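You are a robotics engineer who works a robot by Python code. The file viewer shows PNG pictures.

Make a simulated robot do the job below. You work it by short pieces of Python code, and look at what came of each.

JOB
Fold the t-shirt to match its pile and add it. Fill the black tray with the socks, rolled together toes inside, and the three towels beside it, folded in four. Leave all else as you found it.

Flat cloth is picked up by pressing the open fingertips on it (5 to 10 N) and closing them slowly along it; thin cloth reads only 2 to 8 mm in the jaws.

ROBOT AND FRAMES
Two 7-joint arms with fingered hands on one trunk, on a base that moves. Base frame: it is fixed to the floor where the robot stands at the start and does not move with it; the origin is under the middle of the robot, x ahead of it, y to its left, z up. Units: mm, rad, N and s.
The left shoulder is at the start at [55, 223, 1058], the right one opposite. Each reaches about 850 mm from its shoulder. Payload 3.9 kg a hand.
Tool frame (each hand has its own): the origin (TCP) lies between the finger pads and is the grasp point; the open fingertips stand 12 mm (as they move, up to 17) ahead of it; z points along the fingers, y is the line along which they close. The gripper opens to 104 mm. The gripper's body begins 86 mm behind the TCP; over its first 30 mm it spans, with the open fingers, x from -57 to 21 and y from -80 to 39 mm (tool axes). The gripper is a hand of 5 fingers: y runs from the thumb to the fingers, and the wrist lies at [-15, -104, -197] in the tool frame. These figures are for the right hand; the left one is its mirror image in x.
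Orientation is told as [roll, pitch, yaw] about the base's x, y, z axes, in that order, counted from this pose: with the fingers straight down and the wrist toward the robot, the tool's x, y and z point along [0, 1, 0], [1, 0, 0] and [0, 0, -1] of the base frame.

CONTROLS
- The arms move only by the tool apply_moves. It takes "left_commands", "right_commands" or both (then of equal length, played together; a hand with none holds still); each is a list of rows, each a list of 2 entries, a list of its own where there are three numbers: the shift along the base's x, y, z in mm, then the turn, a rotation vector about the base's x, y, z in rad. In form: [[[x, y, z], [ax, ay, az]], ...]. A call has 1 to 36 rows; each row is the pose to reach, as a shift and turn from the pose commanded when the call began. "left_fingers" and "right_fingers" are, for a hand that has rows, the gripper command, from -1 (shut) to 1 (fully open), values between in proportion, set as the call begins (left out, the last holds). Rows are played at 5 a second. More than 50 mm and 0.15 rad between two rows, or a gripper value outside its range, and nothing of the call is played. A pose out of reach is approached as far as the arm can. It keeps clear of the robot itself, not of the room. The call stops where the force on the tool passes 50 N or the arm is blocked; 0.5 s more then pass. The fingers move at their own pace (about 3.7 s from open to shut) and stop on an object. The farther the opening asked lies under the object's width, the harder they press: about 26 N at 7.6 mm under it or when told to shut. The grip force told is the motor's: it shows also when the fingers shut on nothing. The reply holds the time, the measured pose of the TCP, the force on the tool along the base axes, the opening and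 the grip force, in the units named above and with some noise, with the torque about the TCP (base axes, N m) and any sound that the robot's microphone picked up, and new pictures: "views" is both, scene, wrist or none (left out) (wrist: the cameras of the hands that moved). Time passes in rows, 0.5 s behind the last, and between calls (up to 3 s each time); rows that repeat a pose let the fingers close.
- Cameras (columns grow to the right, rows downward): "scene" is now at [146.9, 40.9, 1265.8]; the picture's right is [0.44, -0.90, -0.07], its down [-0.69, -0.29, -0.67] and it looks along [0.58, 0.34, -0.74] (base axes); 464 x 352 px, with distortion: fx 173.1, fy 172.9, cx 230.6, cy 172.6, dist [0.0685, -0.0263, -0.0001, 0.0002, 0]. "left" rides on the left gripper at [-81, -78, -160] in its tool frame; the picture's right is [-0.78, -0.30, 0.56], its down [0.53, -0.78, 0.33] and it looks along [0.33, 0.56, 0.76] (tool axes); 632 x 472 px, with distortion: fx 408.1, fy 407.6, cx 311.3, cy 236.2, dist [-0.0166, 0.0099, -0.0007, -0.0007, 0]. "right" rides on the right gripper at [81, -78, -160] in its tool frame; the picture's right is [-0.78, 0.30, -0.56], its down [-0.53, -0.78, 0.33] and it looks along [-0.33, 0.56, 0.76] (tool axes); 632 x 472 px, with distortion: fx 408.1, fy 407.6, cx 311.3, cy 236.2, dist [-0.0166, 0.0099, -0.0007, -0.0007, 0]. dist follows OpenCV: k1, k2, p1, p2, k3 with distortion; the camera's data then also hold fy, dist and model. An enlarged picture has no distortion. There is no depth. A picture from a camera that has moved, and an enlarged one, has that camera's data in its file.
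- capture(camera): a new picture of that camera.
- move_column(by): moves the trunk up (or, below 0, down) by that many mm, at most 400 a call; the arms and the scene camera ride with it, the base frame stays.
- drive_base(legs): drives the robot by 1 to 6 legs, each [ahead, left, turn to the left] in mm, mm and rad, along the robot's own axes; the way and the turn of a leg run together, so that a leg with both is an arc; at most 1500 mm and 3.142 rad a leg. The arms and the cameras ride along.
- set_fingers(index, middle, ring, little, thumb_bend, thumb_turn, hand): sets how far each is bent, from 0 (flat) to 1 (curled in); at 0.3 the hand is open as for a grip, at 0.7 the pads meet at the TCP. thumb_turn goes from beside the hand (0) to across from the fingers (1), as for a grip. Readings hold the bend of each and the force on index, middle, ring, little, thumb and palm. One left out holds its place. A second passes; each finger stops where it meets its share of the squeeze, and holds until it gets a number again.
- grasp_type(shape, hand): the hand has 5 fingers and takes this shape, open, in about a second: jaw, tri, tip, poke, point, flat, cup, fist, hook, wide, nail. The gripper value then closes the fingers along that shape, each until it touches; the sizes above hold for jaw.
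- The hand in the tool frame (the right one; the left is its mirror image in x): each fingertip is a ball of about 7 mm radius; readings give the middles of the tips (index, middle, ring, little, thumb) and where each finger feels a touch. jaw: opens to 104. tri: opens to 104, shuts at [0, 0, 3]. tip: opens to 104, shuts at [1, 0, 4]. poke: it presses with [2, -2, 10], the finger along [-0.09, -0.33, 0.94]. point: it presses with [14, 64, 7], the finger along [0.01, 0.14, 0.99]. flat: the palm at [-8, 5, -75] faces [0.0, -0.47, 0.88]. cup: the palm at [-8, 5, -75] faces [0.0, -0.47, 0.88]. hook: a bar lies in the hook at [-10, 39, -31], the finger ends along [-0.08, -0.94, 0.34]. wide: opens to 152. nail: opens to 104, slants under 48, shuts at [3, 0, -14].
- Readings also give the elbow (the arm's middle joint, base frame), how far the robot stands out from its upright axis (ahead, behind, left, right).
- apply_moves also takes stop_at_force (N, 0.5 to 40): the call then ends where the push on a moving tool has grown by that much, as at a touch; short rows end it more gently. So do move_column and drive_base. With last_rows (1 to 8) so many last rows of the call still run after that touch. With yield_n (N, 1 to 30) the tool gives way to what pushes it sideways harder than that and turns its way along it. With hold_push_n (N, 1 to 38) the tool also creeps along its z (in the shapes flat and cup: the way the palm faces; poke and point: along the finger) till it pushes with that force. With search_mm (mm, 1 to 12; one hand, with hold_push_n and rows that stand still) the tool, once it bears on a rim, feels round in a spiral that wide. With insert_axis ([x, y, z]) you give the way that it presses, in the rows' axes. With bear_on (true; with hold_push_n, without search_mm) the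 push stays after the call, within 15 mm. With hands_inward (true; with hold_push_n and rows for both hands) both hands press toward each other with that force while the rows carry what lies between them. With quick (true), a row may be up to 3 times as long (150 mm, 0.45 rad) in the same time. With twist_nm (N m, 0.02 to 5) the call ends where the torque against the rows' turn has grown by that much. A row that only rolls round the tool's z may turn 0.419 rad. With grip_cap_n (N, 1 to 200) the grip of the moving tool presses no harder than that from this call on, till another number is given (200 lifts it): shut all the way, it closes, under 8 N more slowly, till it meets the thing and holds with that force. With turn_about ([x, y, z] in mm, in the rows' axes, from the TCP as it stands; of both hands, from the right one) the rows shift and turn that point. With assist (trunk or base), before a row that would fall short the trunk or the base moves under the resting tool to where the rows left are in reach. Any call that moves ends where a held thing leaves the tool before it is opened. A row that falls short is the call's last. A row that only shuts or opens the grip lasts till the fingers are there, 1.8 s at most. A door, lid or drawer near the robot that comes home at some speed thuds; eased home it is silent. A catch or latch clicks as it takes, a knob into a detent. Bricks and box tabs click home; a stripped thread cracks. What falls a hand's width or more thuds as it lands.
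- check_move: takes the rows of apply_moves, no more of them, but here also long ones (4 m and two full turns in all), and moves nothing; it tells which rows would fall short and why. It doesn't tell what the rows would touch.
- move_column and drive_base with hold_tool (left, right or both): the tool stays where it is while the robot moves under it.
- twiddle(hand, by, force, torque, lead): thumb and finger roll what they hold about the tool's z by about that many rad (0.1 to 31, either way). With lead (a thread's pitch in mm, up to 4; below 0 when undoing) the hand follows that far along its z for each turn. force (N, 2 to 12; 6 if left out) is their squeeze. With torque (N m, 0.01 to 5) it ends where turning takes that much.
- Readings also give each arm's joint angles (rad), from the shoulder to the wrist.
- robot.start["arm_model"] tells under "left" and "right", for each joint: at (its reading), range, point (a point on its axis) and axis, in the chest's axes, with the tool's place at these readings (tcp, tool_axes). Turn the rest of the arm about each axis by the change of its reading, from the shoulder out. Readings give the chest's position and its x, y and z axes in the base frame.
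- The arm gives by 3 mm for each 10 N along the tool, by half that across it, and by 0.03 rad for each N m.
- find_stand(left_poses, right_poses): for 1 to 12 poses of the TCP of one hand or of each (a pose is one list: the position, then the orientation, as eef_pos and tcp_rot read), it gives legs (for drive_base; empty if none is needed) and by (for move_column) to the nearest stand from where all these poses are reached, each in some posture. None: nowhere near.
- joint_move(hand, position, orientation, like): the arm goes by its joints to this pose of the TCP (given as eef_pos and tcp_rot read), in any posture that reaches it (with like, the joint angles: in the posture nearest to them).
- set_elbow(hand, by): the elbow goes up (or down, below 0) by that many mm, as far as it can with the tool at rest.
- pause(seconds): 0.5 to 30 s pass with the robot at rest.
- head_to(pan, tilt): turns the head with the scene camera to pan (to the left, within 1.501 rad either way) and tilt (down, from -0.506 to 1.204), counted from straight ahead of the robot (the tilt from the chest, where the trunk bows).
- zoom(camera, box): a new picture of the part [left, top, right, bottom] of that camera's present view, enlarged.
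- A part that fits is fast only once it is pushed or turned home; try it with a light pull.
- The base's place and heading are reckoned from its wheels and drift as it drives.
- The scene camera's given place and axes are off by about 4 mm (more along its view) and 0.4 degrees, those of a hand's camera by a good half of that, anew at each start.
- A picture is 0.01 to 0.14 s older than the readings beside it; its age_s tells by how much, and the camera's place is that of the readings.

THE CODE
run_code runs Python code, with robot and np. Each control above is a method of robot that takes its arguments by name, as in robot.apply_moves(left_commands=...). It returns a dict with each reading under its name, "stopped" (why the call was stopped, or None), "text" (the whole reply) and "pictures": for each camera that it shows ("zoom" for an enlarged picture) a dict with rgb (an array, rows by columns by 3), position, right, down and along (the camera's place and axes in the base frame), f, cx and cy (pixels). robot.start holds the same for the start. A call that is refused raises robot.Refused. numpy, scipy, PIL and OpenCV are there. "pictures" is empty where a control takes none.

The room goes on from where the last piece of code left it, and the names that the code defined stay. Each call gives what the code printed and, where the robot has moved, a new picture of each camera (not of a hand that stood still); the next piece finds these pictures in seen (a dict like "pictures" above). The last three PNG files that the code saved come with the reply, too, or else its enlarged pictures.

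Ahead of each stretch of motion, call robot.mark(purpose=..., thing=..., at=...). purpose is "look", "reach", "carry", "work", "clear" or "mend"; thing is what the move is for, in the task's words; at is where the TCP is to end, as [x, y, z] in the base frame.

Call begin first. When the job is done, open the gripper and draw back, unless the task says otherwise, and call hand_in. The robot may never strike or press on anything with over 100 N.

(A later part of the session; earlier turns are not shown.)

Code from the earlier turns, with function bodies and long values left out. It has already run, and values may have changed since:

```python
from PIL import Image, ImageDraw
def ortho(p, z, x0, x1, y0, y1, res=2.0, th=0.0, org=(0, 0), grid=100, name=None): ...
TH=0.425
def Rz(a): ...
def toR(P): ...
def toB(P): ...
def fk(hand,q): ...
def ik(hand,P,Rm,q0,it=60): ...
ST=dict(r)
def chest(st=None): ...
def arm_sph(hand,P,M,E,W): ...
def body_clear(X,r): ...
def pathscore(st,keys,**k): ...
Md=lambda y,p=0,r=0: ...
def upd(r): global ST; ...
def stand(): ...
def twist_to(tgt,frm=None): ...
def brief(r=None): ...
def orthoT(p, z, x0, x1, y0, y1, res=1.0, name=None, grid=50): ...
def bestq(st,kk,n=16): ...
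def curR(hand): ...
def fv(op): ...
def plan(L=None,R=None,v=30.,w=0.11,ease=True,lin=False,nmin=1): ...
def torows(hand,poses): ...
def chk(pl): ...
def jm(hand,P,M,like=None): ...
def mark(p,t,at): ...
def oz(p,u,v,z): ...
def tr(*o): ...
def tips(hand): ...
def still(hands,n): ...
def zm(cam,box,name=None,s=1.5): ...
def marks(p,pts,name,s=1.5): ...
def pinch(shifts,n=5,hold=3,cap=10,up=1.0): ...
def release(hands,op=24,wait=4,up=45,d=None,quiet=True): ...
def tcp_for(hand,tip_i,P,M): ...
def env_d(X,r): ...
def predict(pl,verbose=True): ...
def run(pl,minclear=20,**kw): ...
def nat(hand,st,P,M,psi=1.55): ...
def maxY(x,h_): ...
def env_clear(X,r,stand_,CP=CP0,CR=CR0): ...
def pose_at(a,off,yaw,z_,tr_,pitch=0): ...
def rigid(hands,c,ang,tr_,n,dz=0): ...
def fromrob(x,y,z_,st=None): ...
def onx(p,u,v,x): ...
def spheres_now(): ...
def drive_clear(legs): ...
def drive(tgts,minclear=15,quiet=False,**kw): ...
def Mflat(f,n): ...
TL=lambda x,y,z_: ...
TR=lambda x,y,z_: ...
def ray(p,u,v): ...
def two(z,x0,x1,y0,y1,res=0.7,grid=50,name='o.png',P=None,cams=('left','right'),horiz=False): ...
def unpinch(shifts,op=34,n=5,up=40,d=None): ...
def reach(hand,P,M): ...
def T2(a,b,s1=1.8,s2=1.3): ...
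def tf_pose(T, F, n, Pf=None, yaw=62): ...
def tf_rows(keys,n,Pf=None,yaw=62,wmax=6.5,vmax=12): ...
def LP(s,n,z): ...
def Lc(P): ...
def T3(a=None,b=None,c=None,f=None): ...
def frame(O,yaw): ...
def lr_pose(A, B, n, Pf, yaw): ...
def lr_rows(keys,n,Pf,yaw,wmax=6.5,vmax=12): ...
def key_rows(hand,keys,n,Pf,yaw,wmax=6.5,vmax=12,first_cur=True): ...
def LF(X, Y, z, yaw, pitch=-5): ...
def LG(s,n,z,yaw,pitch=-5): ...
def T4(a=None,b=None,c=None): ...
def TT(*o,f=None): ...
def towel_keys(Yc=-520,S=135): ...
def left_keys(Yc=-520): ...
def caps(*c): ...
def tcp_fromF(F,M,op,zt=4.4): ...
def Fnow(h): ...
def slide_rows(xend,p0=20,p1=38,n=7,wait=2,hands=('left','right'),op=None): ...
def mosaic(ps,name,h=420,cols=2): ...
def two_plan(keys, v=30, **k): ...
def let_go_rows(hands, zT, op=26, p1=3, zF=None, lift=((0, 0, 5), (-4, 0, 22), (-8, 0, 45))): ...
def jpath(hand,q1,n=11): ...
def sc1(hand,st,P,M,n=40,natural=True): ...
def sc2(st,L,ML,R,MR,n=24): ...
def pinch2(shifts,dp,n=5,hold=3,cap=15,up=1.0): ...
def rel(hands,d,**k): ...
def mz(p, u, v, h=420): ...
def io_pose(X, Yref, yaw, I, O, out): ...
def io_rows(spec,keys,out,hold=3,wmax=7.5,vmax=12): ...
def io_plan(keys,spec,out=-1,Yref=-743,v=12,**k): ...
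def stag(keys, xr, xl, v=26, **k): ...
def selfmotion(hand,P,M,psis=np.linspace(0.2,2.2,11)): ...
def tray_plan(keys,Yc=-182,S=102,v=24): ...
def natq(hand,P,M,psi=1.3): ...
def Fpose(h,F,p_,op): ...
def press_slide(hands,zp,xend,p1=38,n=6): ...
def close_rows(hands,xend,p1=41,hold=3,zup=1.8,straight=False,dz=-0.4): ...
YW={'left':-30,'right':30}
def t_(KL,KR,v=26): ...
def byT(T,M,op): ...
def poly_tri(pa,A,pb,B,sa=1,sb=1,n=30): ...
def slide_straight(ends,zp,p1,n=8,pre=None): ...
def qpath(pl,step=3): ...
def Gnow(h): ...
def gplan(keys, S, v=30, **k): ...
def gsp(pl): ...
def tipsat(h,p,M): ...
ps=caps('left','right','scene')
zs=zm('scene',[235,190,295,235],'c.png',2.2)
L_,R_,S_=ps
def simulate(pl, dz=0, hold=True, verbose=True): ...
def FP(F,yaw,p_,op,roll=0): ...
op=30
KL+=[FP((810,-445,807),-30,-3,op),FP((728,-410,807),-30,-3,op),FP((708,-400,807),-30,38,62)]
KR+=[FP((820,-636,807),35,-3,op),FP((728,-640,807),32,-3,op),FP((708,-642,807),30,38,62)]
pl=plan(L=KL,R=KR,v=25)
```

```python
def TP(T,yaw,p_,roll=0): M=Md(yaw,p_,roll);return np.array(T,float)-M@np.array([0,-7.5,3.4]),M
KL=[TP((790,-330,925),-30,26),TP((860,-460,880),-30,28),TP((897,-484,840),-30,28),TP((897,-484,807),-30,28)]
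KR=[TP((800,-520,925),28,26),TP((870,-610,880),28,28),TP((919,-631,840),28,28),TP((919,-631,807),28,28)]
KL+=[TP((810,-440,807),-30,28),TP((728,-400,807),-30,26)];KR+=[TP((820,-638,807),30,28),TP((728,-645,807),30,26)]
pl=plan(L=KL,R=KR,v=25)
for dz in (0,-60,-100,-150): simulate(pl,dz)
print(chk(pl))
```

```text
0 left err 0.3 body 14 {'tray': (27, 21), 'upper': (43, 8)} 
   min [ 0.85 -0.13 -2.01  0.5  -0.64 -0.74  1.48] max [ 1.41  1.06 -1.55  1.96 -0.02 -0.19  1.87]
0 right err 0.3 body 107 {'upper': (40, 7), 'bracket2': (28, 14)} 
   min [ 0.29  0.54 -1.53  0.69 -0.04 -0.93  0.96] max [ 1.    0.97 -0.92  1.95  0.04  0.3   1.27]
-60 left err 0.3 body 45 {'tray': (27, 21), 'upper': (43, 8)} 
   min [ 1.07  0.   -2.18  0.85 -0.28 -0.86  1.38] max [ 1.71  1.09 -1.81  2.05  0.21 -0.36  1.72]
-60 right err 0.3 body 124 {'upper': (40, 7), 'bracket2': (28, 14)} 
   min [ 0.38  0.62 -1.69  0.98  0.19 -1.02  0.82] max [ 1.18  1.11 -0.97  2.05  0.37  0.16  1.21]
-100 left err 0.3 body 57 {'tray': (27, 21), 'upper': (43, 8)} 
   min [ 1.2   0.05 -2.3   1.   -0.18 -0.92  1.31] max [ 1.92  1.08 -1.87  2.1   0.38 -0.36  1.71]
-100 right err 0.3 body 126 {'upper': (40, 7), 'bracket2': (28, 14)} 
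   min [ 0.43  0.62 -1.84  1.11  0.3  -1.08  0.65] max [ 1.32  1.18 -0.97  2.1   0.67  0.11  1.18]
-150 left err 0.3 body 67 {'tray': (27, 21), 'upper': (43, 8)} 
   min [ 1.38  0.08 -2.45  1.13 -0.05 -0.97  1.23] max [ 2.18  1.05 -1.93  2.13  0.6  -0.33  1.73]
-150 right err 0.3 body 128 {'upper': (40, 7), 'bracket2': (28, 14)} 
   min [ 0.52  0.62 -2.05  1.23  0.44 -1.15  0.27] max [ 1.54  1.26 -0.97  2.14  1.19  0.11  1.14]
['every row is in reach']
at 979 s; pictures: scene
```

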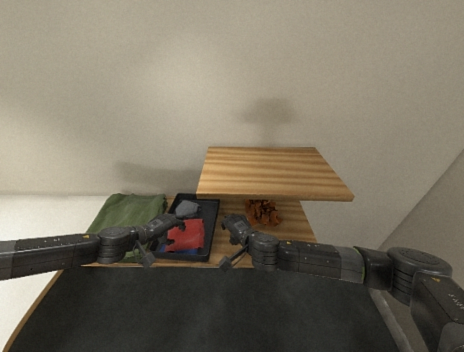

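```python
pl=plan(L=[TP((790,-340,925),-30,26),TP((850,-455,880),-30,28),TP((885,-480,838),-30,28)],R=[TP((800,-520,925),28,26),TP((865,-620,885),28,28),TP((905,-640,845),28,28)],v=30)
mark('reach','orange towel',pl['left'][-1][0])
r=run(pl,lf=0,rf=0,grip_cap_n=8)
print(tips('left'),tips('right'))
ps=caps('left','right','scene')
```

```text
["left joints allow a turn about the tool's z of: [0.873, -1.047]", "right joints allow a turn about the tool's z of: [2.618, -0.698]", 'stops so far: 2, the hardest at 82 N']
L [ 889.1 -482.9  844.4] ypr [-30.  28.   0.] F [ 0.3 -0.3  0.2] open 0.0 grip 4.0 ff [0.0, 0.0, 0.0, 0.0, 0.0, 0.0] q [ 1.04  0.01 -1.72  0.82 -0.3  -0.36  1.72] elb [ 559. -172. 1110.]
R [ 908.8 -637.1  851.3] ypr [28. 28.  0.] F [ 0.   0.3 -0.4] open 0.0 grip 3.0 ff [0.0, 0.0, 0.0, 0.0, 0.1, 0.0] q [ 0.93  0.7  -1.42  0.97 -0.01  0.18  1.23] elb [ 491. -796. 1124.]
stand 266 -377 0.2 chest z 1278.9 t 982.9
[[ 892.  -492.   841.7]
 [ 898.1 -475.7  841.5]
 [ 906.4 -461.   846.2]
 [ 909.5 -445.   857.7]
 [ 886.3 -481.6  838.9]] [[ 910.5 -629.2  849. ]
 [ 918.2 -643.8  848.4]
 [ 924.9 -659.7  851.8]
 [ 928.5 -674.5  864.3]
 [ 905.4 -638.8  845.2]]
at 985 s; pictures: scene, right, left
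```

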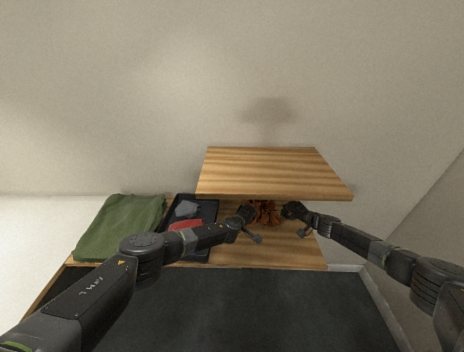

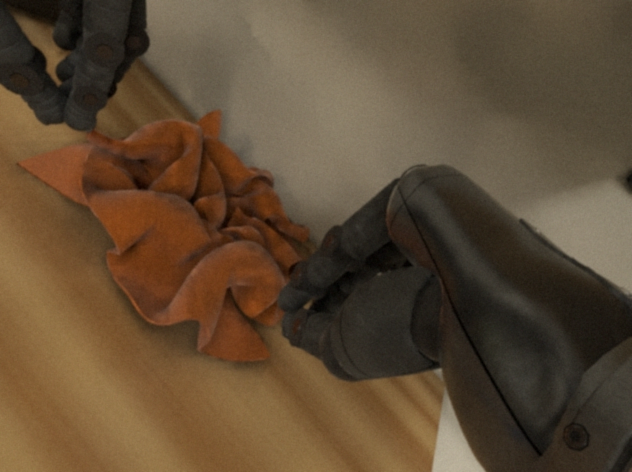

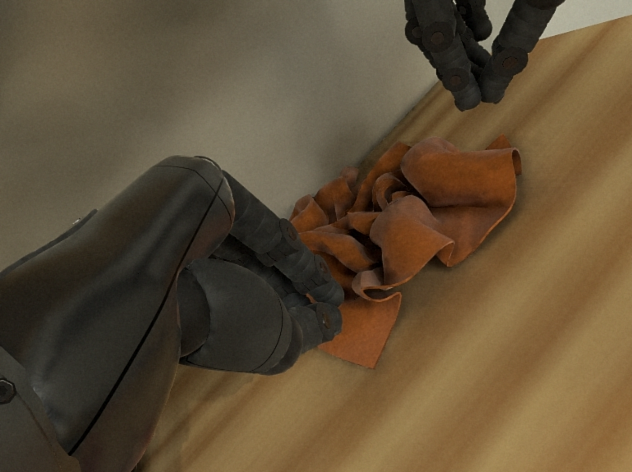

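```python
L_,R_,S_=ps
print('FL',tr((L_,375,368),(R_,19,164)),'FR',tr((L_,505,135),(R_,270,359)))
a=ortho(L_,801,850,1000,-680,-440,res=0.4,th=TH,grid=20);b=ortho(R_,801,850,1000,-680,-440,res=0.4,th=TH,grid=20)
Image.fromarray(np.vstack([a,b])).save('a.png')
print('fold top',tr((L_,517,150),(R_,198,322)))
```

```text
FL (array([ 887.6, -479.8,  797.9]), [0.2, 0.2]) FR (array([ 920.1, -642.3,  807.6]), [0.5, 0.5])
fold top (array([ 877.1, -607.8,  827.6]), [0.1, 0.1])
at 985 s; pictures: a.png
```

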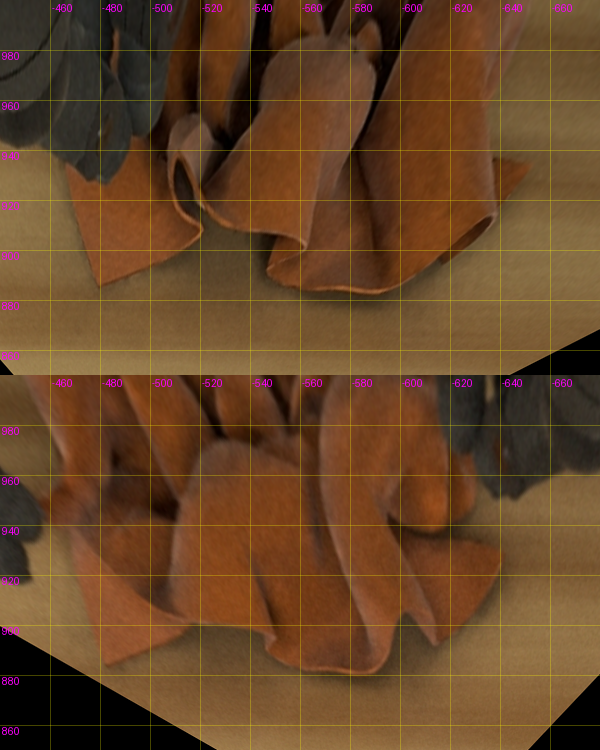

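```python
def TPn(h,T,yaw,p_):
    M=Md(yaw,p_);return np.array(T,float)-M@np.array(ST[h+'_fingertips'][4]),M
pl=plan(L=[TPn('left',(899,-486,818),-30,29),TPn('left',(902,-487,805.8),-30,30)],R=[TPn('right',(914,-628,819),28,29),TPn('right',(915,-625,805.8),28,30)],v=11)
mark('reach','orange towel',pl['left'][-1][0])
r=run(pl,hold=2)
print(tips('left'),tips('right'))
ps=caps('left','right')
```

```text
["left joints allow a turn about the tool's z of: [0.0, -0.524]", "right joints allow a turn about the tool's z of: [2.443, -0.349]", 'stops so far: 2, the hardest at 82 N']
L [ 904.5 -487.9  812.5] ypr [-30.  30.  -0.] F [-1.  1.  6.] open 0.0 grip 7.9 ff [0.0, 0.0, 0.1, 0.0, 0.1, 0.0] q [ 0.9  -0.18 -1.41  0.39 -1.15 -0.15  2.24] elb [ 530. -233. 1085.]
R [ 918.1 -623.8  813.6] ypr [28. 30. -1.] F [-0.6  0.1  3.2] open 0.0 grip 8.0 ff [0.0, 0.1, 0.1, 0.0, 0.1, 0.2] q [ 0.84  0.54 -1.26  0.73 -0.02  0.28  1.08] elb [ 498. -753. 1090.]
stand 266 -377 0.2 chest z 1279.4 t 988.4
[[ 907.4 -497.7  811.8]
 [ 912.4 -479.6  809.2]
 [ 917.2 -463.6  811.9]
 [ 921.  -448.2  823.8]
 [ 904.  -487.4  809. ]] [[ 920.2 -616.2  811.7]
 [ 925.2 -632.9  811.6]
 [ 931.6 -648.   813.3]
 [ 934.9 -663.4  825.3]
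 [ 915.4 -626.6  809.1]]
at 988 s; pictures: scene, right, left
```

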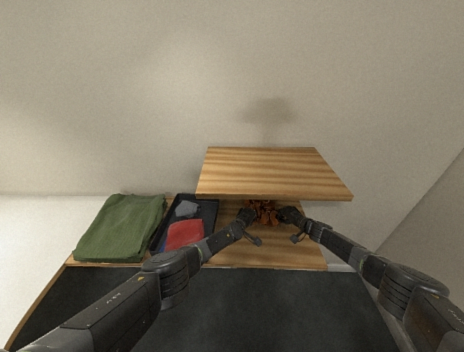

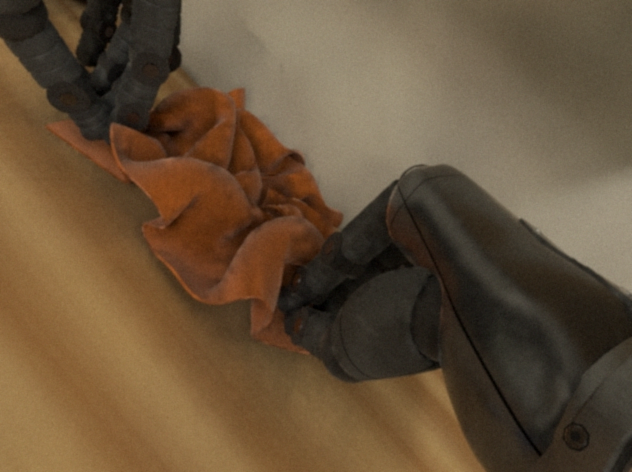

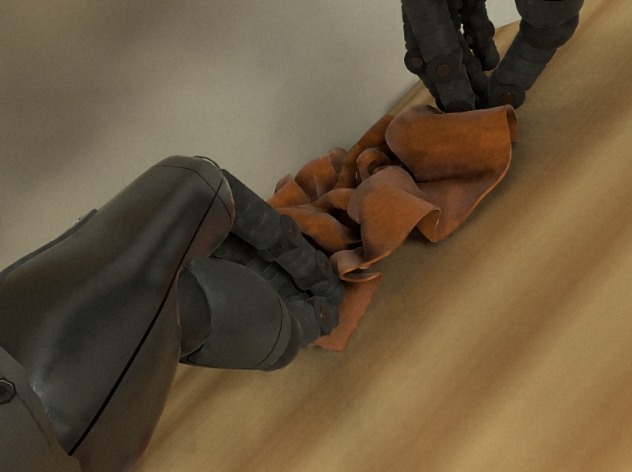

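```python
pl=plan(L=[TPn('left',(870,-465,806.4),-30,30),TPn('left',(800,-425,806.2),-30,30),TPn('left',(736,-404,805.8),-30,29)],R=[TPn('right',(880,-634,805.4),28,30),TPn('right',(805,-643,805.2),29,30),TPn('right',(736,-646,805.0),30,29)],v=14)
print(chk(pl));qpath(pl,5)
mark('work','orange towel',pl['left'][-1][0])
r=run(pl)
print(tips('left'),tips('right'))
ps=caps('left','right','scene');zs=zm('scene',[215,195,335,285],'c.png',2)
```

```text
['every row is in reach']
left [ 0.9  -0.18 -1.41  0.39 -1.15 -0.15  2.24]
   4 [ 855. -456.  810.] [ 0.89  0.12 -1.6   0.94 -0.59 -0.4   1.83]
   9 [ 798. -424.  810.] [ 0.84  0.3  -1.64  1.28 -0.57 -0.56  1.77]
   14 [ 741. -405.  809.] [ 0.8   0.42 -1.68  1.51 -0.57 -0.7   1.72]
   15 [ 737. -404.  809.] [ 0.79  0.43 -1.68  1.53 -0.57 -0.71  1.72]
right [ 0.84  0.54 -1.26  0.73 -0.02  0.28  1.08]
   4 [ 866. -634.  810.] [ 0.69  0.7  -1.15  1.03 -0.    0.19  1.01]
   9 [ 805. -640.  810.] [ 0.48  0.83 -1.    1.29 -0.    0.12  0.93]
   14 [ 743. -643.  809.] [ 0.26  0.92 -0.84  1.5  -0.01  0.07  0.88]
   15 [ 739. -643.  809.] [ 0.23  0.92 -0.83  1.52 -0.01  0.06  0.87]
{'left': {'tray': (14, 8)}, 'right': {}}
Traceback (most recent call last):
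  File "code391", line 4, in <module>
    r=run(pl)
  File "code56", line 31, in run
    if any(bad.values()): print(res); raise RuntimeError('too close')
                                      ^^^^^^^^^^^^^^^^^^^^^^^^^^^^^^^
RuntimeError: too close
at 988 s; pictures: scene
```

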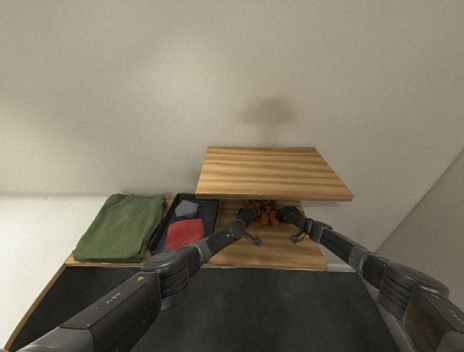

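```python
pl=plan(L=[TPn('left',(870,-474,806.4),-28,30),TPn('left',(800,-445,806.2),-26,29),TPn('left',(736,-412,805.8),-27,28)],R=[TPn('right',(880,-634,805.4),28,30),TPn('right',(805,-647,805.2),29,30),TPn('right',(736,-654,805.0),30,29)],v=14)
print(predict(pl))
r=run(pl)
print(tips('left'),tips('right'))
ps=caps('left','right','scene');zs=zm('scene',[215,195,335,285],'c.png',2)
```

```text
pred left {'tray': (33, 7)} elbow end [ 494.  -52. 1058.] q [ 0.78  0.39 -1.66  1.52 -0.51 -0.77  1.67]
pred right {} elbow end [ 340. -859. 1080.] q [ 0.24  0.93 -0.83  1.51 -0.    0.08  0.87]
{'left': {'tray': (33, 7)}, 'right': {}}
["left joints allow a turn about the tool's z of: [5.585, -1.571]", "right joints allow a turn about the tool's z of: [2.094, -4.712]", 'stops so far: 2, the hardest at 82 N']
L [ 737.8 -413.1  812.1] ypr [-27.  29.  -0.] F [ 0.7 -0.1  3.3] open 0.0 grip 8.4 ff [0.1, 0.0, 0.1, 0.0, 0.0, 0.1] q [ 0.67  0.39 -1.5   1.52 -0.53 -0.73  1.54] elb [ 471.  -50. 1036.]
R [ 740.5 -650.5  812.1] ypr [30. 30. -0.] F [1.7 0.4 6.4] open 0.0 grip 8.3 ff [0.0, 0.1, 0.0, 0.1, 0.1, 0.0] q [ 0.24  0.93 -0.83  1.5   0.01  0.1   0.86] elb [ 340. -855. 1082.]
stand 266 -377 0.2 chest z 1279.4 t 991.9
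[[ 742.  -423.5  811.4]
 [ 745.9 -405.1  809.5]
 [ 749.2 -388.2  811.5]
 [ 752.4 -372.7  823.5]
 [ 738.3 -413.3  809.8]] [[ 741.1 -642.   810.1]
 [ 750.  -659.4  809.6]
 [ 754.6 -675.   812.6]
 [ 759.  -689.4  823.6]
 [ 740.  -651.5  810.3]]
at 995 s; pictures: scene, right, left, c.png
```

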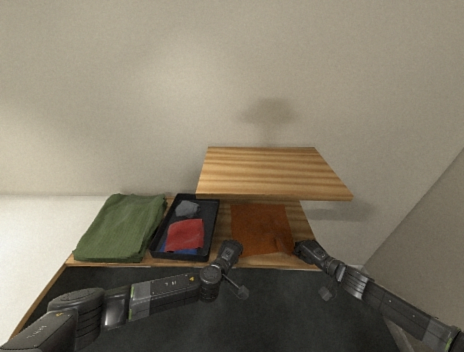

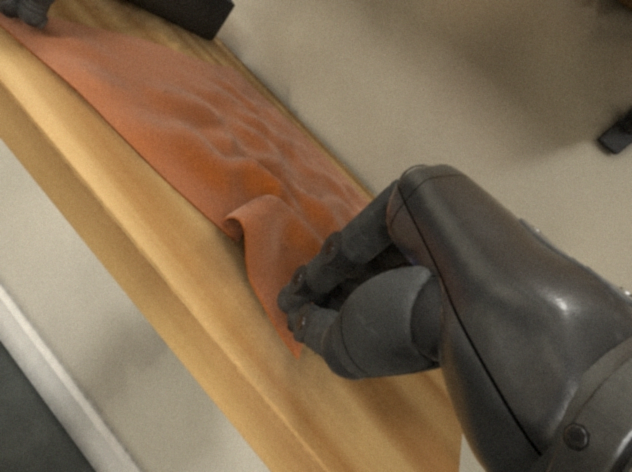

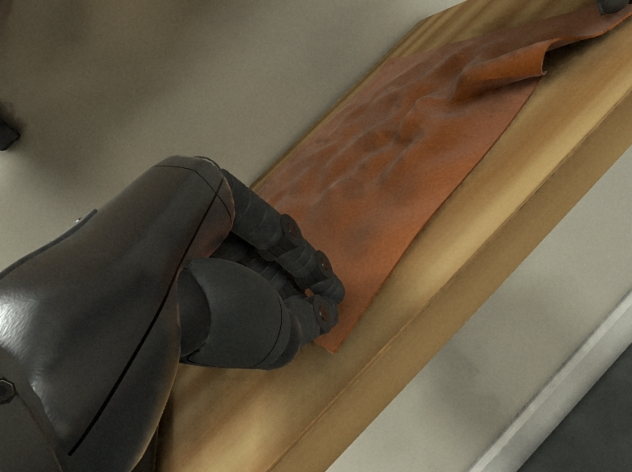

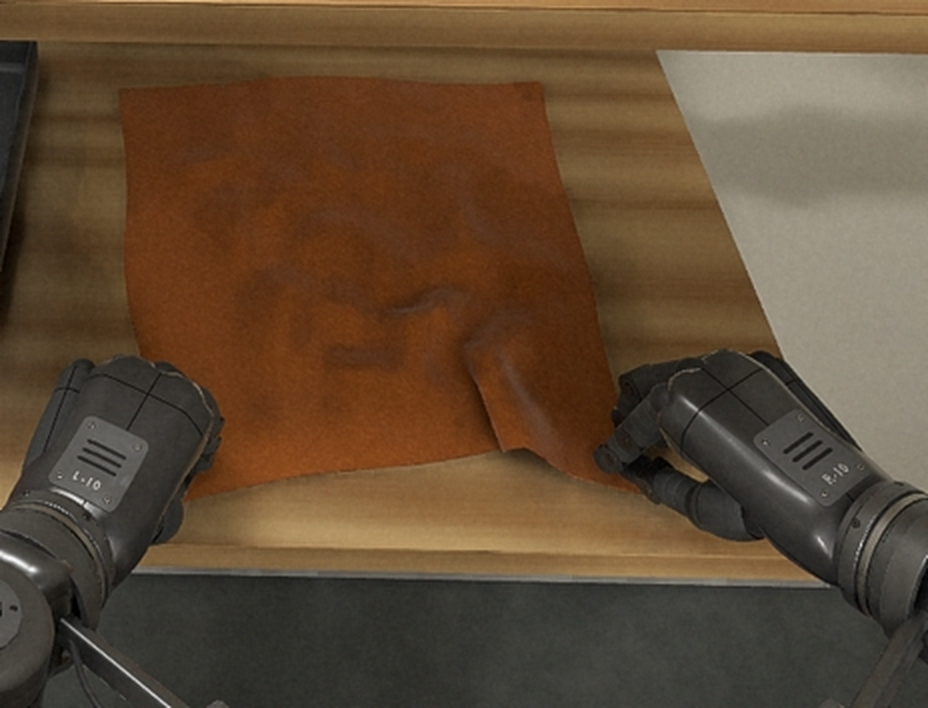

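```python
L_,R_,S_=ps
a=ortho(L_,801,680,820,-720,-360,res=0.4,th=TH,grid=20);b=ortho(R_,801,680,820,-720,-360,res=0.4,th=TH,grid=20);c=ortho(zs,801,680,820,-720,-360,res=0.4,th=TH,grid=20)
Image.fromarray(np.vstack([a,b,c])).save('a.png')
print(oz(L_,335,353,801),oz(R_,298,357,801),[oz(zs,u/2,v/2,801) for u,v in ((120,90),(542,84))])
```

```text
[ 722.9 -403.8  801. ] [ 727.3 -662.5  801. ] [array([1028.1, -376.3,  801. ]), array([1034.1, -675.7,  801. ])]
at 995 s; pictures: a.png
```

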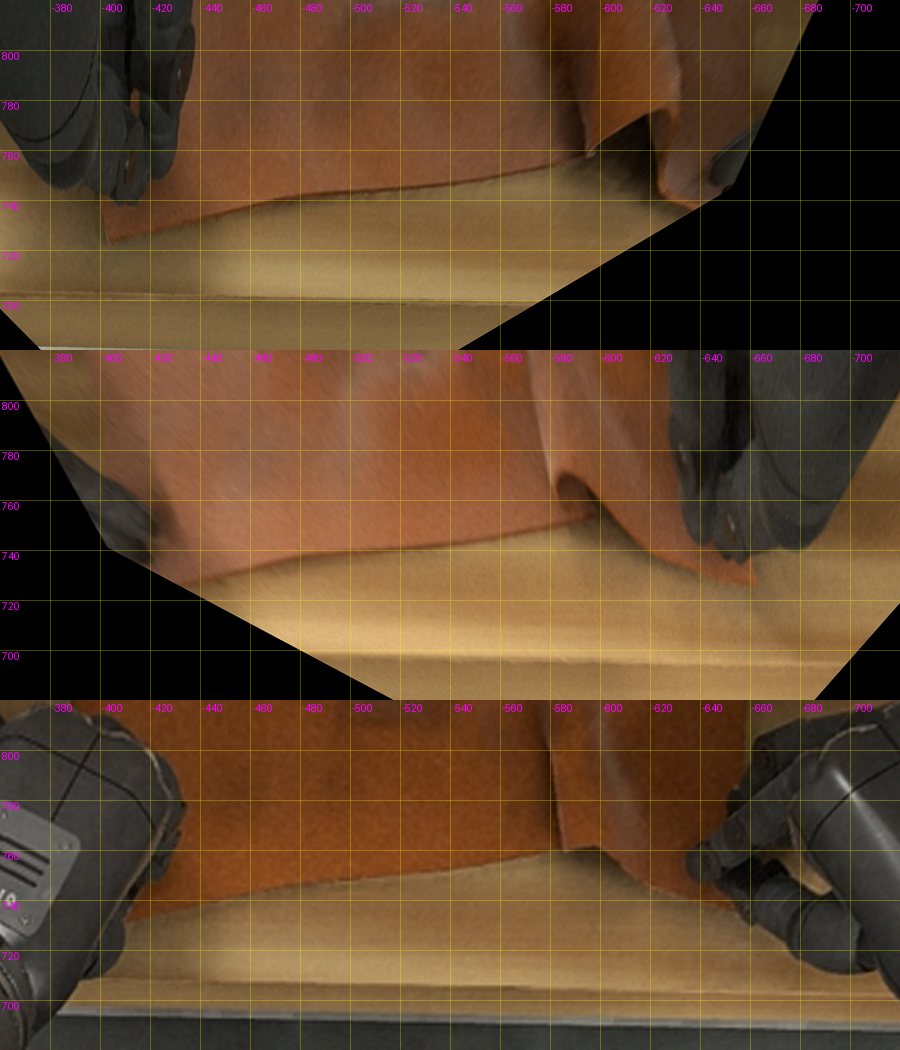

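```python
YW['left']=-30;YW['right']=30
Ft={'left':np.array([743.5,-417,806.6]),'right':np.array([746,-648,806.4])}
pl={}
for h in ('left','right'):
    F0=Fnow(h);rows=[]
    N=12
    for i in range(1,N+1):
        op=min(64,5.6*i);f=i/N
        p_=np.interp(i,[0,5,9,12],[29,15,13,20]);z=np.interp(i,[0,1,3,6,9,12],[F0[2],F0[2]+6,823,826,828,820])
        F=F0+(Ft[h]-F0)*min(1,i/6);F[2]=z;M=Md(YW[h],p_);rows.append((tcp_fromF(F,M,op),M))
    M=Md(YW[h],22);rows.append((tcp_fromF(Ft[h]+[0,0,6],M,64),M));pl[h]=rows
    print(h,[(p+M@np.array([0,-(min(64,5.6*(i+1))+14.6)/2,3.3])).round().tolist() for i,(p,M) in enumerate(rows)][3:])
mark('reach','orange towel',pl['left'][-1][0])
r=run(pl,lf=64,rf=64,minclear=10);print(tips('left'),tips('right'))
ps=caps('left','right')
```

```text
left [[713.0, -399.0, 814.0], [708.0, -396.0, 815.0], [703.0, -394.0, 815.0], [698.0, -391.0, 815.0], [693.0, -388.0, 815.0], [688.0, -385.0, 814.0], [684.0, -383.0, 808.0], [680.0, -381.0, 801.0], [679.0, -380.0, 794.0], [680.0, -380.0, 784.0]]
right [[715.0, -666.0, 814.0], [710.0, -669.0, 815.0], [705.0, -671.0, 815.0], [701.0, -674.0, 815.0], [696.0, -677.0, 815.0], [691.0, -680.0, 814.0], [687.0, -682.0, 808.0], [683.0, -684.0, 801.0], [682.0, -685.0, 794.0], [683.0, -685.0, 784.0]]
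["left joints allow a turn about the tool's z of: [5.585, -1.745]", "right joints allow a turn about the tool's z of: [5.061, -4.712]", 'stops so far: 2, the hardest at 82 N']
L [ 709.2 -397.2  798.7] ypr [-30.  21.   0.] F [ 0.1 -0.2  0.5] open 65.1 grip 0.0 ff [0.0, 0.1, 0.1, 0.0, 0.0, 0.0] q [ 0.73  0.45 -1.59  1.61 -0.32 -0.73  1.43] elb [ 480.  -29. 1054.]
R [ 711.1 -667.8  798.1] ypr [30. 21.  0.] F [0.2 0.2 0.3] open 64.4 grip 0.0 ff [0.1, 0.0, 0.0, 0.0, 0.0, 0.0] q [ 0.32  1.04 -1.    1.57  0.03 -0.    0.95] elb [ 344. -876. 1112.]
stand 266 -377 0.2 chest z 1279.4 t 999.5
[[ 738.8 -420.9  809.4]
 [ 747.3 -407.3  809.4]
 [ 754.7 -393.3  813.7]
 [ 760.8 -378.5  825.5]
 [ 678.4 -378.7  781.8]] [[ 740.1 -643.8  808.8]
 [ 749.1 -658.8  808.8]
 [ 757.2 -673.7  812.6]
 [ 762.3 -686.4  824. ]
 [ 679.2 -685.9  780.6]]
at 999 s; pictures: scene, right, left
```

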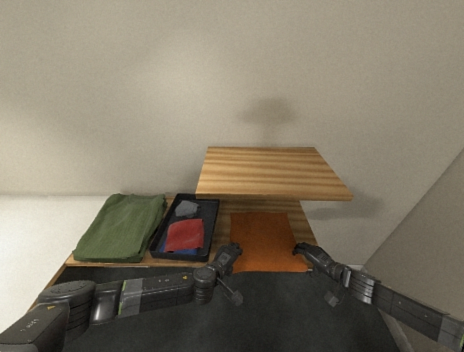

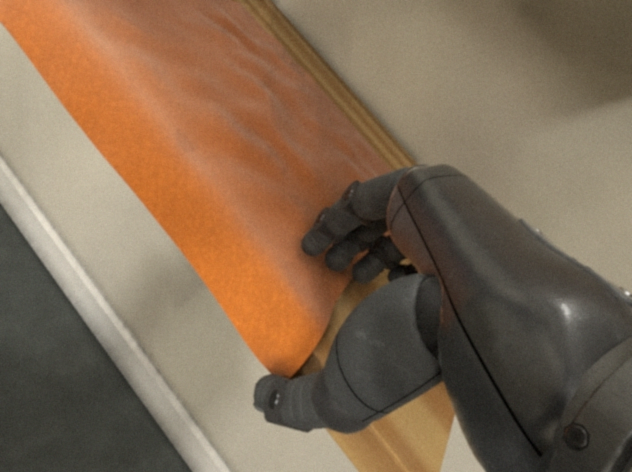

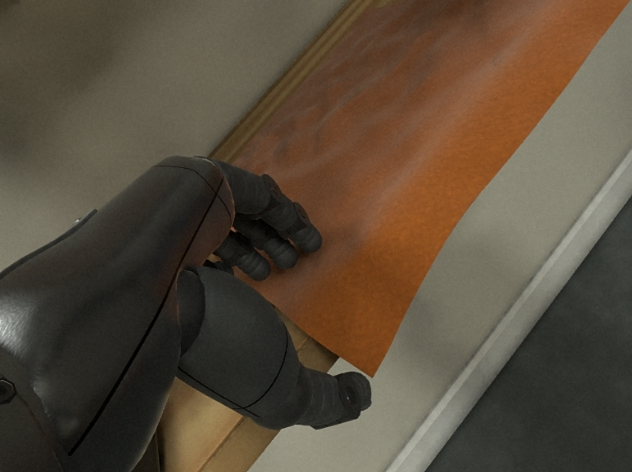

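```python
L_,R_=ps
zs=zm('scene',[215,205,335,285],'c.png',2)
for z_ in (801,796,790): print(z_,oz(L_,373,377,z_),oz(R_,283,384,z_))
a=ortho(L_,799,640,780,-720,-340,res=0.4,th=TH,grid=20);b=ortho(R_,799,640,780,-720,-340,res=0.4,th=TH,grid=20);c=ortho(zs,799,640,780,-720,-340,res=0.4,th=TH,grid=20)
Image.fromarray(np.vstack([a,b,c])).save('a.png')
```

```text
801 [ 658.9 -390.9  801. ] [ 668.9 -681.7  801. ]
796 [ 663.2 -390.5  796. ] [ 673.7 -682.5  796. ]
790 [ 668.4 -390.1  790. ] [ 679.4 -683.5  790. ]
at 999 s; pictures: c.png, a.png
```

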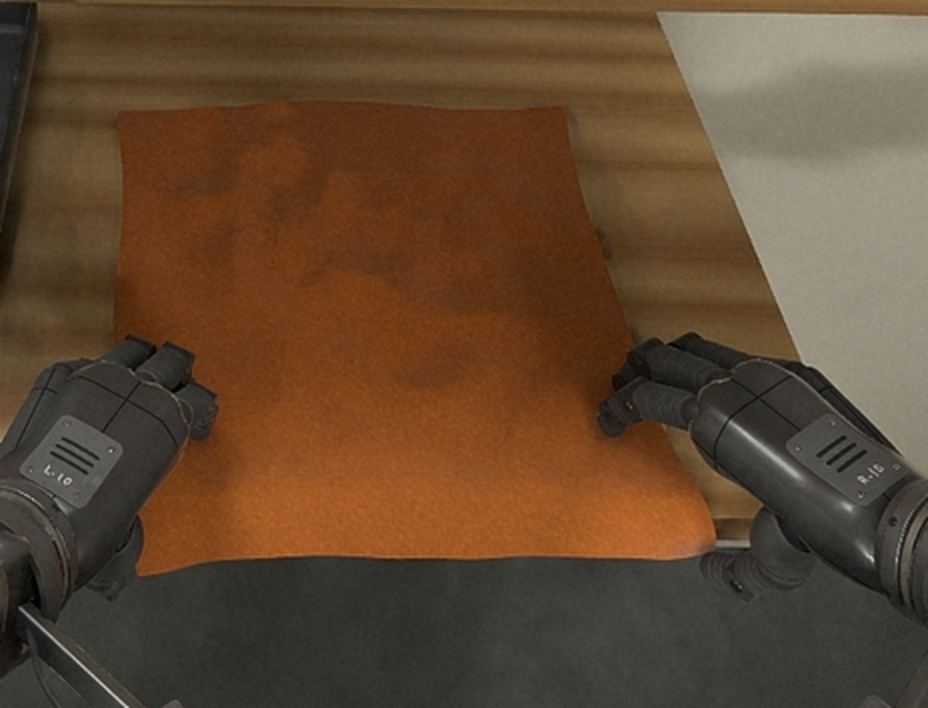

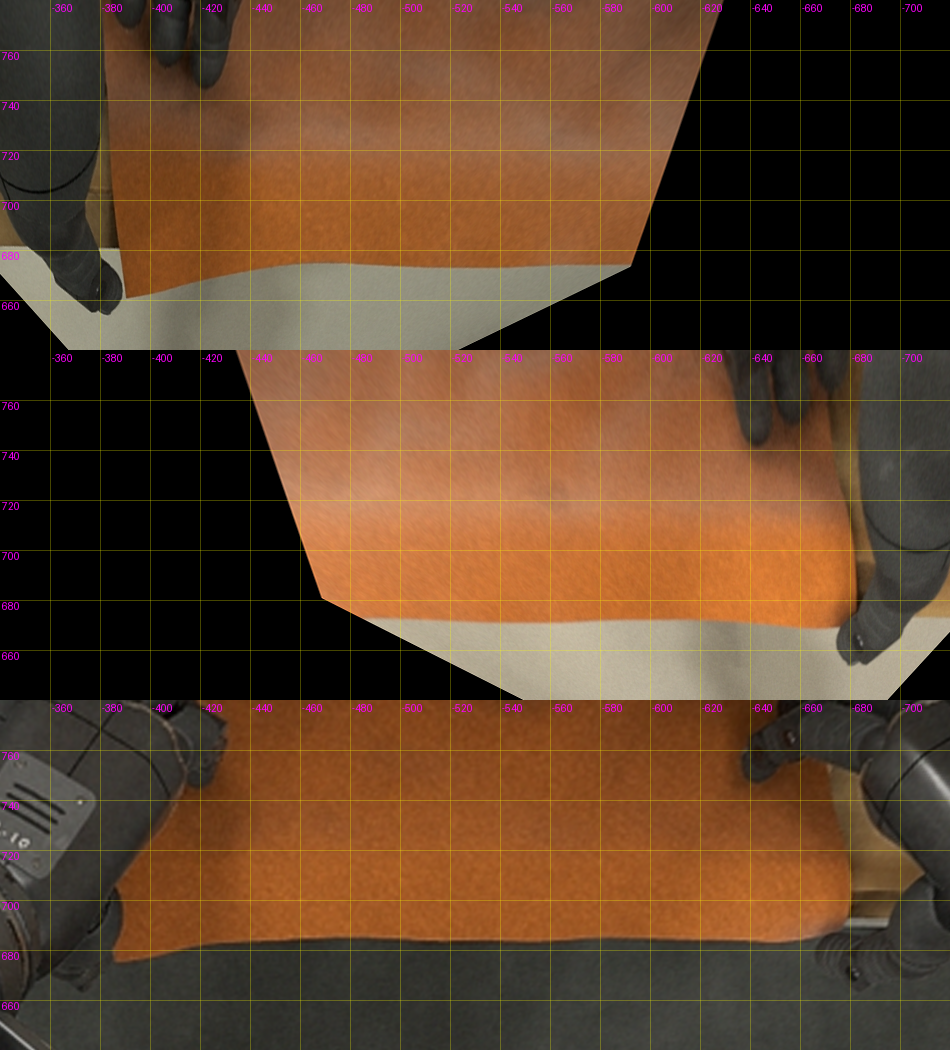

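```python
pl={}
for h,dx,Fe in (('left',14,(706.5,-412,807.0)),('right',9,(701,-658,806.6))):
    F0=Fnow(h);rows=[];Fe=np.array(Fe);zp=Fe[2]-0.6
    Fs=[(F0[0],F0[1],zp),(F0[0],F0[1],zp),(F0[0]+dx*.35,F0[1],zp),(F0[0]+dx*.75,F0[1],zp),(F0[0]+dx,F0[1],zp),(F0[0]+dx,F0[1],zp+9),(F0[0]+dx-6,F0[1],zp+15)]
    A=np.array(Fs[-1]);Fs+=[A+(Fe+[0,0,15]-A)*f for f in (.35,.7,.95)]+[Fe+[0,0,7],Fe+[0,0,1.5],Fe,Fe]
    ps_=[22]*6+[23,28,33,37,39,40,40,40]
    for i,(F,p_) in enumerate(zip(Fs,ps_)):
        M=Md(YW[h],p_);rows.append((tcp_fromF(F,M,min(78,65+5.6*(i+1))),M))
    pl[h]=rows
mark('work','orange towel',pl['left'][-1][0])
r=run(pl,lf=78,rf=78,minclear=10);print(tips('left'),tips('right'))
ps=caps('left','right')
```

```text
["left joints allow a turn about the tool's z of: [1.92, -1.92]", "right joints allow a turn about the tool's z of: [1.396, -4.014]", 'stops so far: 2, the hardest at 82 N']
L [ 673.  -393.1  780.4] ypr [-30.  40.   0.] F [-0.1 -0.2  1.7] open 79.2 grip 0.1 ff [0.0, 0.1, 0.0, 0.1, 0.1, 0.1] q [ 0.42  0.46 -1.47  1.51 -1.21 -0.7   1.97] elb [ 404.  -26. 1005.]
R [ 667.9 -676.2  780.6] ypr [31. 40. -0.] F [-0.4 -0.   2. ] open 77.3 grip 0.0 ff [0.1, 0.0, 0.0, 0.1, 0.1, 0.0] q [-0.19  0.76 -0.37  1.4  -0.12  0.47  0.71] elb [ 251. -823. 1038.]
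stand 266 -377 0.2 chest z 1278.6 t 1003.0
[[ 702.6 -417.1  806.6]
 [ 712.7 -402.7  808.3]
 [ 718.2 -388.2  810.3]
 [ 717.9 -368.7  821.3]
 [ 644.1 -376.3  748.3]] [[ 697.6 -651.7  807.3]
 [ 706.3 -666.1  807.5]
 [ 713.1 -682.8  810.6]
 [ 711.4 -699.4  819.9]
 [ 638.5 -693.1  747.9]]
at 1003 s; pictures: scene, right, left
```

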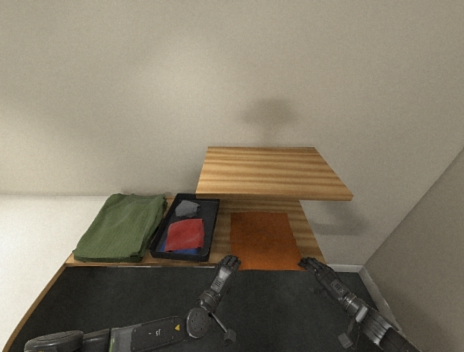

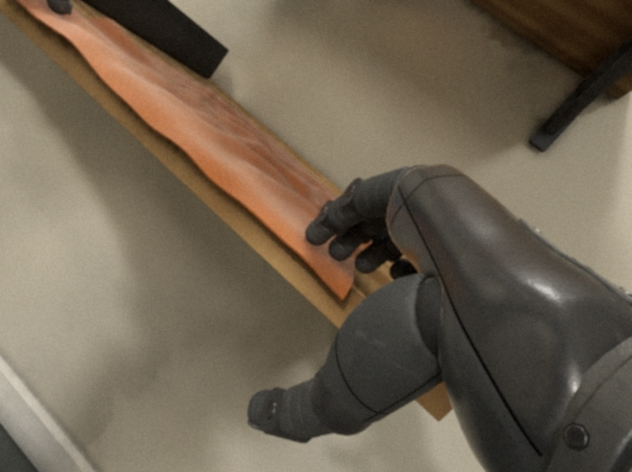

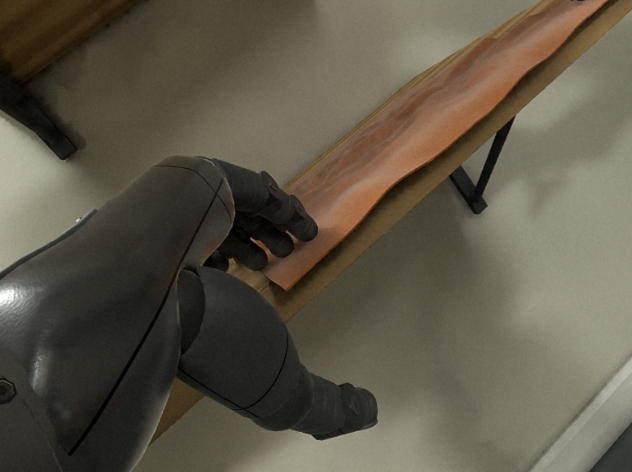

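```python
pl=close_rows(['left','right'],{'left':700.5,'right':695.0},p1=41,straight=True,zup=2.5,dz=0.2)
r=run(pl,lf=0,rf=0,grip_cap_n=15,minclear=10);print(tips('left'),tips('right'),ST['left_fingertips'],ST['right_fingertips'])
ps=caps('left','right');mosaic([zm('left',[230,220,430,370]),zm('right',[200,220,400,370])],'a.png',h=450)
```

```text
["left joints allow a turn about the tool's z of: [5.061, -1.745]", "right joints allow a turn about the tool's z of: [1.396, -4.014]", 'stops so far: 2, the hardest at 82 N']
L [ 692.6 -407.8  809.8] ypr [-30.  41.  -0.] F [-0.3  0.3  1.6] open 0.0 grip 15.2 ff [0.0, 0.0, 0.1, 0.1, 0.0, 0.0] q [ 0.47  0.45 -1.44  1.56 -1.1  -0.68  1.86] elb [ 417.  -30. 1009.]
R [ 688.5 -660.1  811. ] ypr [30. 41. -0.] F [5.4 2.  7.4] open 0.0 grip 14.8 ff [0.1, 0.0, 0.0, 0.0, 0.1, 0.0] q [-0.16  0.78 -0.38  1.51 -0.11  0.37  0.74] elb [ 258. -828. 1042.]
stand 266 -377 0.2 chest z 1278.7 t 1007.3
[[ 695.1 -416.   808.2]
 [ 702.6 -403.   809. ]
 [ 707.6 -384.   808.5]
 [ 707.8 -366.7  819.3]
 [ 688.5 -407.4  801.4]] [[ 682.2 -652.   807.4]
 [ 699.9 -667.7  810.1]
 [ 701.3 -684.8  810.8]
 [ 729.8 -684.9  847.6]
 [ 684.7 -663.5  803.2]] [[-5.8, 3.7, 5.4], [9.2, 4.2, 4.7], [28.2, -0.1, 1.6], [43.2, 0.6, -12.1], [-1.6, -8.3, 3.9]] [[10.2, -3.4, 1.8], [-12.3, 4.0, 4.7], [-27.8, -1.1, -0.6], [-42.3, 41.6, -12.1], [-1.0, -8.9, 2.6]]
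at 1008 s; pictures: scene, right, left, a.png
```

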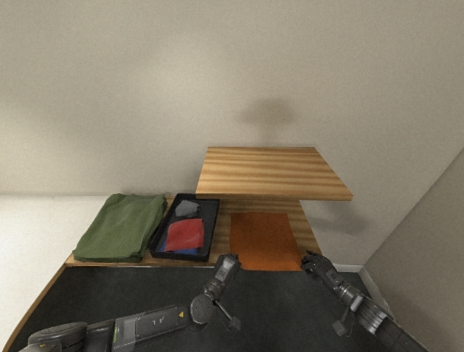

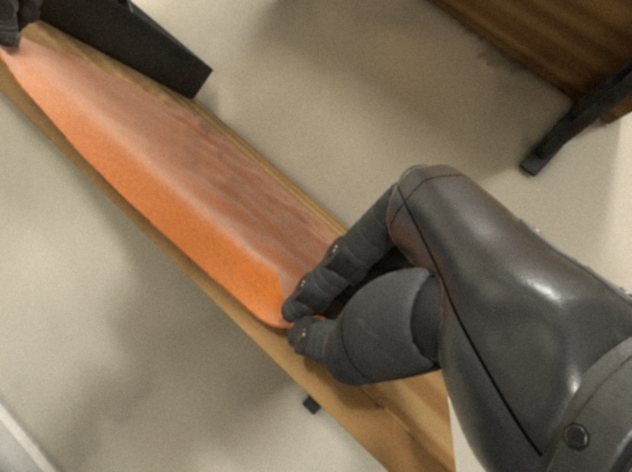

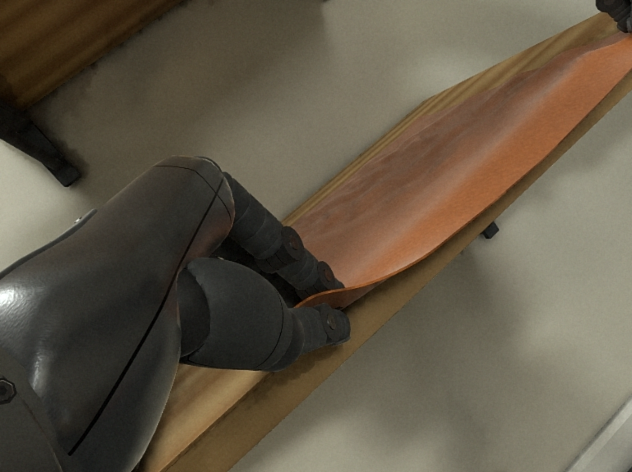

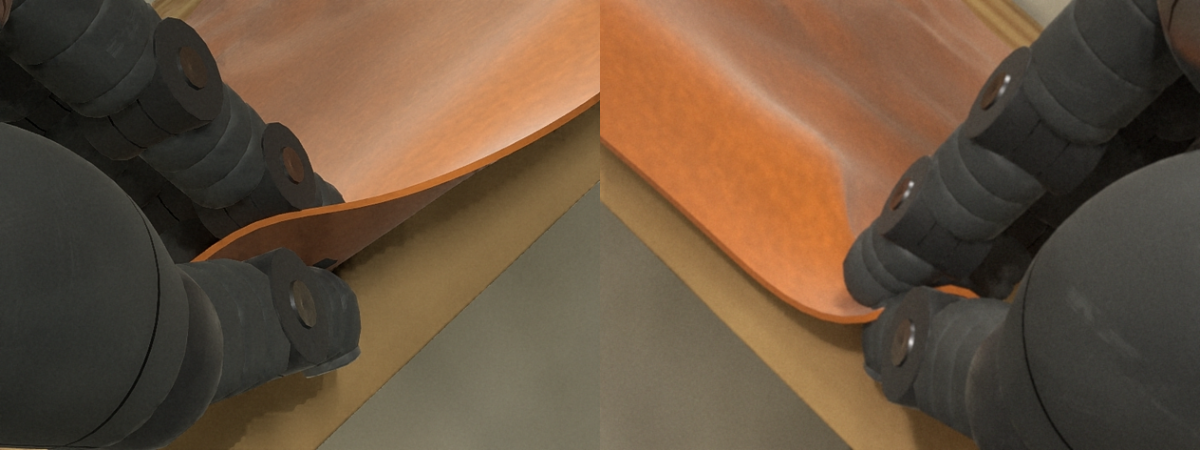

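```python
Yc=-522
keys=[(684,-534,835,250,31,40),(676,-530,930,242,36,33),(682,-524,1060,236,40,28),(690,Yc,1140,236,42,27),(703,Yc,1177,246,42,27),(738,Yc,1190,248,42,27),(820,Yc,1192,249,42,27),(885,Yc,1215,249,42,27),(942,Yc,1262,249,42,27)]
pl=two_plan(keys,v=28)
print(chk(pl),len(pl['left']));predict(pl);qpath(pl,3)
```

```text
['every row is in reach'] 25
pred left {} elbow end [ 592.  -75. 1314.] q [ 1.66  0.31 -1.36  1.08  1.49 -0.71  0.05]
pred right {} elbow end [ 516. -812. 1363.] q [ 1.94  0.74 -1.93  0.95  2.61 -0.76 -0.88]
left [ 0.47  0.45 -1.44  1.56 -1.1  -0.68  1.86]
   2 [ 679. -409.  876.] [ 0.58  0.55 -1.47  1.85 -0.7  -0.74  1.52]
   5 [ 676. -409.  957.] [ 0.82  0.62 -1.51  2.09 -0.25 -0.86  1.29]
   8 [ 681. -407. 1037.] [ 1.07  0.65 -1.49  2.22  0.12 -0.95  1.17]
   11 [ 687. -405. 1118.] [ 1.31  0.66 -1.42  2.25  0.47 -0.99  1.09]
   14 [ 718. -398. 1186.] [ 1.49  0.67 -1.36  2.15  0.76 -0.95  0.96]
   17 [ 800. -398. 1191.] [ 1.53  0.6  -1.39  1.84  0.92 -0.78  0.74]
   20 [ 878. -398. 1211.] [ 1.59  0.48 -1.42  1.49  1.18 -0.67  0.44]
   23 [ 935. -398. 1255.] [ 1.66  0.34 -1.37  1.13  1.46 -0.7   0.1 ]
   24 [ 942. -398. 1262.] [ 1.66  0.31 -1.36  1.08  1.49 -0.71  0.05]
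right [-0.16  0.78 -0.38  1.51 -0.11  0.37  0.74]
   2 [ 679. -656.  876.] [-0.18  1.02 -0.42  1.78 -0.07  0.18  0.87]
   5 [ 676. -649.  957.] [-0.01  1.33 -0.57  2.01  0.03  0.04  1.04]
   8 [ 681. -643. 1037.] [ 2.07  1.49 -2.53  2.14  0.24 -0.    1.09]
   11 [ 687. -640. 1118.] [ 2.3   1.54 -2.43  2.17  1.78 -0.35 -0.3 ]
   14 [ 718. -646. 1186.] [ 2.38  1.43 -2.33  2.05  1.99 -0.48 -0.35]
   17 [ 800. -646. 1191.] [ 2.16  1.18 -2.19  1.74  2.33 -0.43 -0.64]
   20 [ 878. -646. 1211.] [ 1.99  0.98 -2.03  1.39  2.52 -0.54 -0.8 ]
   23 [ 935. -646. 1255.] [ 1.94  0.77 -1.94  1.01  2.6  -0.73 -0.87]
   24 [ 942. -646. 1262.] [ 1.94  0.74 -1.93  0.95  2.61 -0.76 -0.88]
at 1008 s; pictures: scene
```

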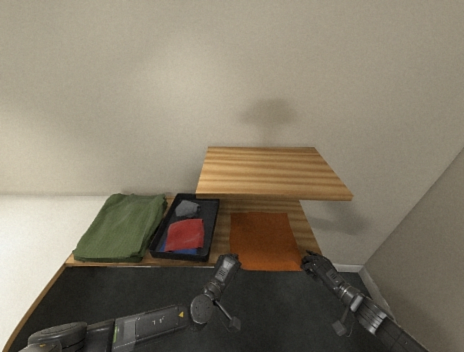

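```python
def two2(keys,v=28,**k):
    return plan(L=[((X,Yc+S/2,Z),Md(-yl,pl_)) for X,Yc,Z,S,yl,pl_,yr,pr in keys],R=[((X,Yc-S/2,Z),Md(yr,pr)) for X,Yc,Z,S,yl,pl_,yr,pr in keys],v=v,**k)
for Y1,yr in ((-470,30),(-450,32),(-480,24)):
    keys=[(684,-532,835,250,31,40,30,39),(680,(Y1-532)/2,920,242,36,33,yr-2,28),(688,Y1,1030,236,40,28,yr,22),(694,Y1,1140,236,42,27,yr+4,24),(705,Y1-5,1177,246,42,27,38,26),(738,-485,1190,248,42,27,42,27),(820,-485,1192,249,42,27,42,27),(885,-485,1215,249,42,27,42,27),(942,-485,1262,249,42,27,42,27)]
    pl=two2(keys);print(Y1,yr,chk(pl));q=simulate(pl);print(q['right'][1:17:2].round(2))
```

```text
-470 30 ['every row is in reach']
0 left err 0.1 body 84 {} 
   min [ 0.47  0.41 -1.59  1.12 -1.04 -0.83 -0.02] max [ 1.73  0.86 -1.44  2.29  1.66 -0.55  1.79]
0 right err 0.1 body 133 {} 
   min [-0.19  0.63 -0.83  1.03 -0.1  -1.07 -0.51] max [ 1.43  1.34 -0.38  2.31  1.59  0.3   0.91]
[[-0.19  0.91 -0.39  1.72 -0.08  0.16  0.81]
 [-0.09  1.09 -0.51  1.98 -0.01 -0.16  0.9 ]
 [ 0.16  1.22 -0.7   2.15  0.19 -0.38  0.89]
 [ 0.43  1.26 -0.81  2.25  0.47 -0.55  0.76]
 [ 0.62  1.3  -0.82  2.29  0.74 -0.64  0.63]
 [ 0.76  1.33 -0.79  2.31  0.99 -0.7   0.51]
 [ 0.9   1.34 -0.75  2.25  1.29 -0.73  0.3 ]
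 [ 0.98  1.25 -0.73  2.02  1.57 -0.77 -0.06]]
-450 32 ['every row is in reach']
0 left err 0.1 body 84 {} 
   min [ 0.47  0.41 -1.63  1.12 -1.04 -0.77 -0.02] max [ 1.75  0.93 -1.44  2.3   1.69 -0.53  1.79]
0 right err 0.2 body 134 {} 
   min [-0.19  0.64 -0.91  1.03 -0.1  -1.05 -0.51] max [ 1.45  1.3  -0.38  2.31  1.63  0.3   0.91]
[[-0.19  0.91 -0.4   1.71 -0.09  0.17  0.81]
 [-0.07  1.08 -0.54  1.96 -0.02 -0.12  0.9 ]
 [ 0.2   1.2  -0.76  2.13  0.17 -0.35  0.89]
 [ 0.47  1.22 -0.88  2.23  0.43 -0.54  0.77]
 [ 0.66  1.24 -0.91  2.29  0.68 -0.66  0.66]
 [ 0.81  1.27 -0.88  2.31  0.92 -0.71  0.55]
 [ 0.95  1.28 -0.83  2.29  1.15 -0.76  0.43]
 [ 1.01  1.3  -0.81  2.13  1.48 -0.73  0.09]]
-480 24 ['every row is in reach']
0 left err 0.1 body 84 {} 
   min [ 0.47  0.41 -1.56  1.12 -1.04 -0.86 -0.02] max [ 1.72  0.82 -1.44  2.28  1.64 -0.57  1.79]
0 right err 0.3 body 130 {} 
   min [-0.21  0.6  -0.7   1.03 -0.1  -1.12 -0.51] max [ 1.39  1.33 -0.38  2.35  1.53  0.3   0.88]
[[-0.21  0.9  -0.38  1.73 -0.08  0.14  0.8 ]
 [-0.17  1.02 -0.42  2.01 -0.01 -0.25  0.87]
 [ 0.01  1.14 -0.52  2.19  0.17 -0.51  0.87]
 [ 0.25  1.19 -0.6   2.29  0.42 -0.68  0.79]
 [ 0.43  1.25 -0.6   2.33  0.66 -0.77  0.7 ]
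 [ 0.58  1.29 -0.57  2.35  0.88 -0.83  0.61]
 [ 0.72  1.33 -0.55  2.25  1.27 -0.77  0.31]
 [ 0.85  1.19 -0.56  2.02  1.53 -0.85 -0.06]]
at 1008 s; pictures: scene
```

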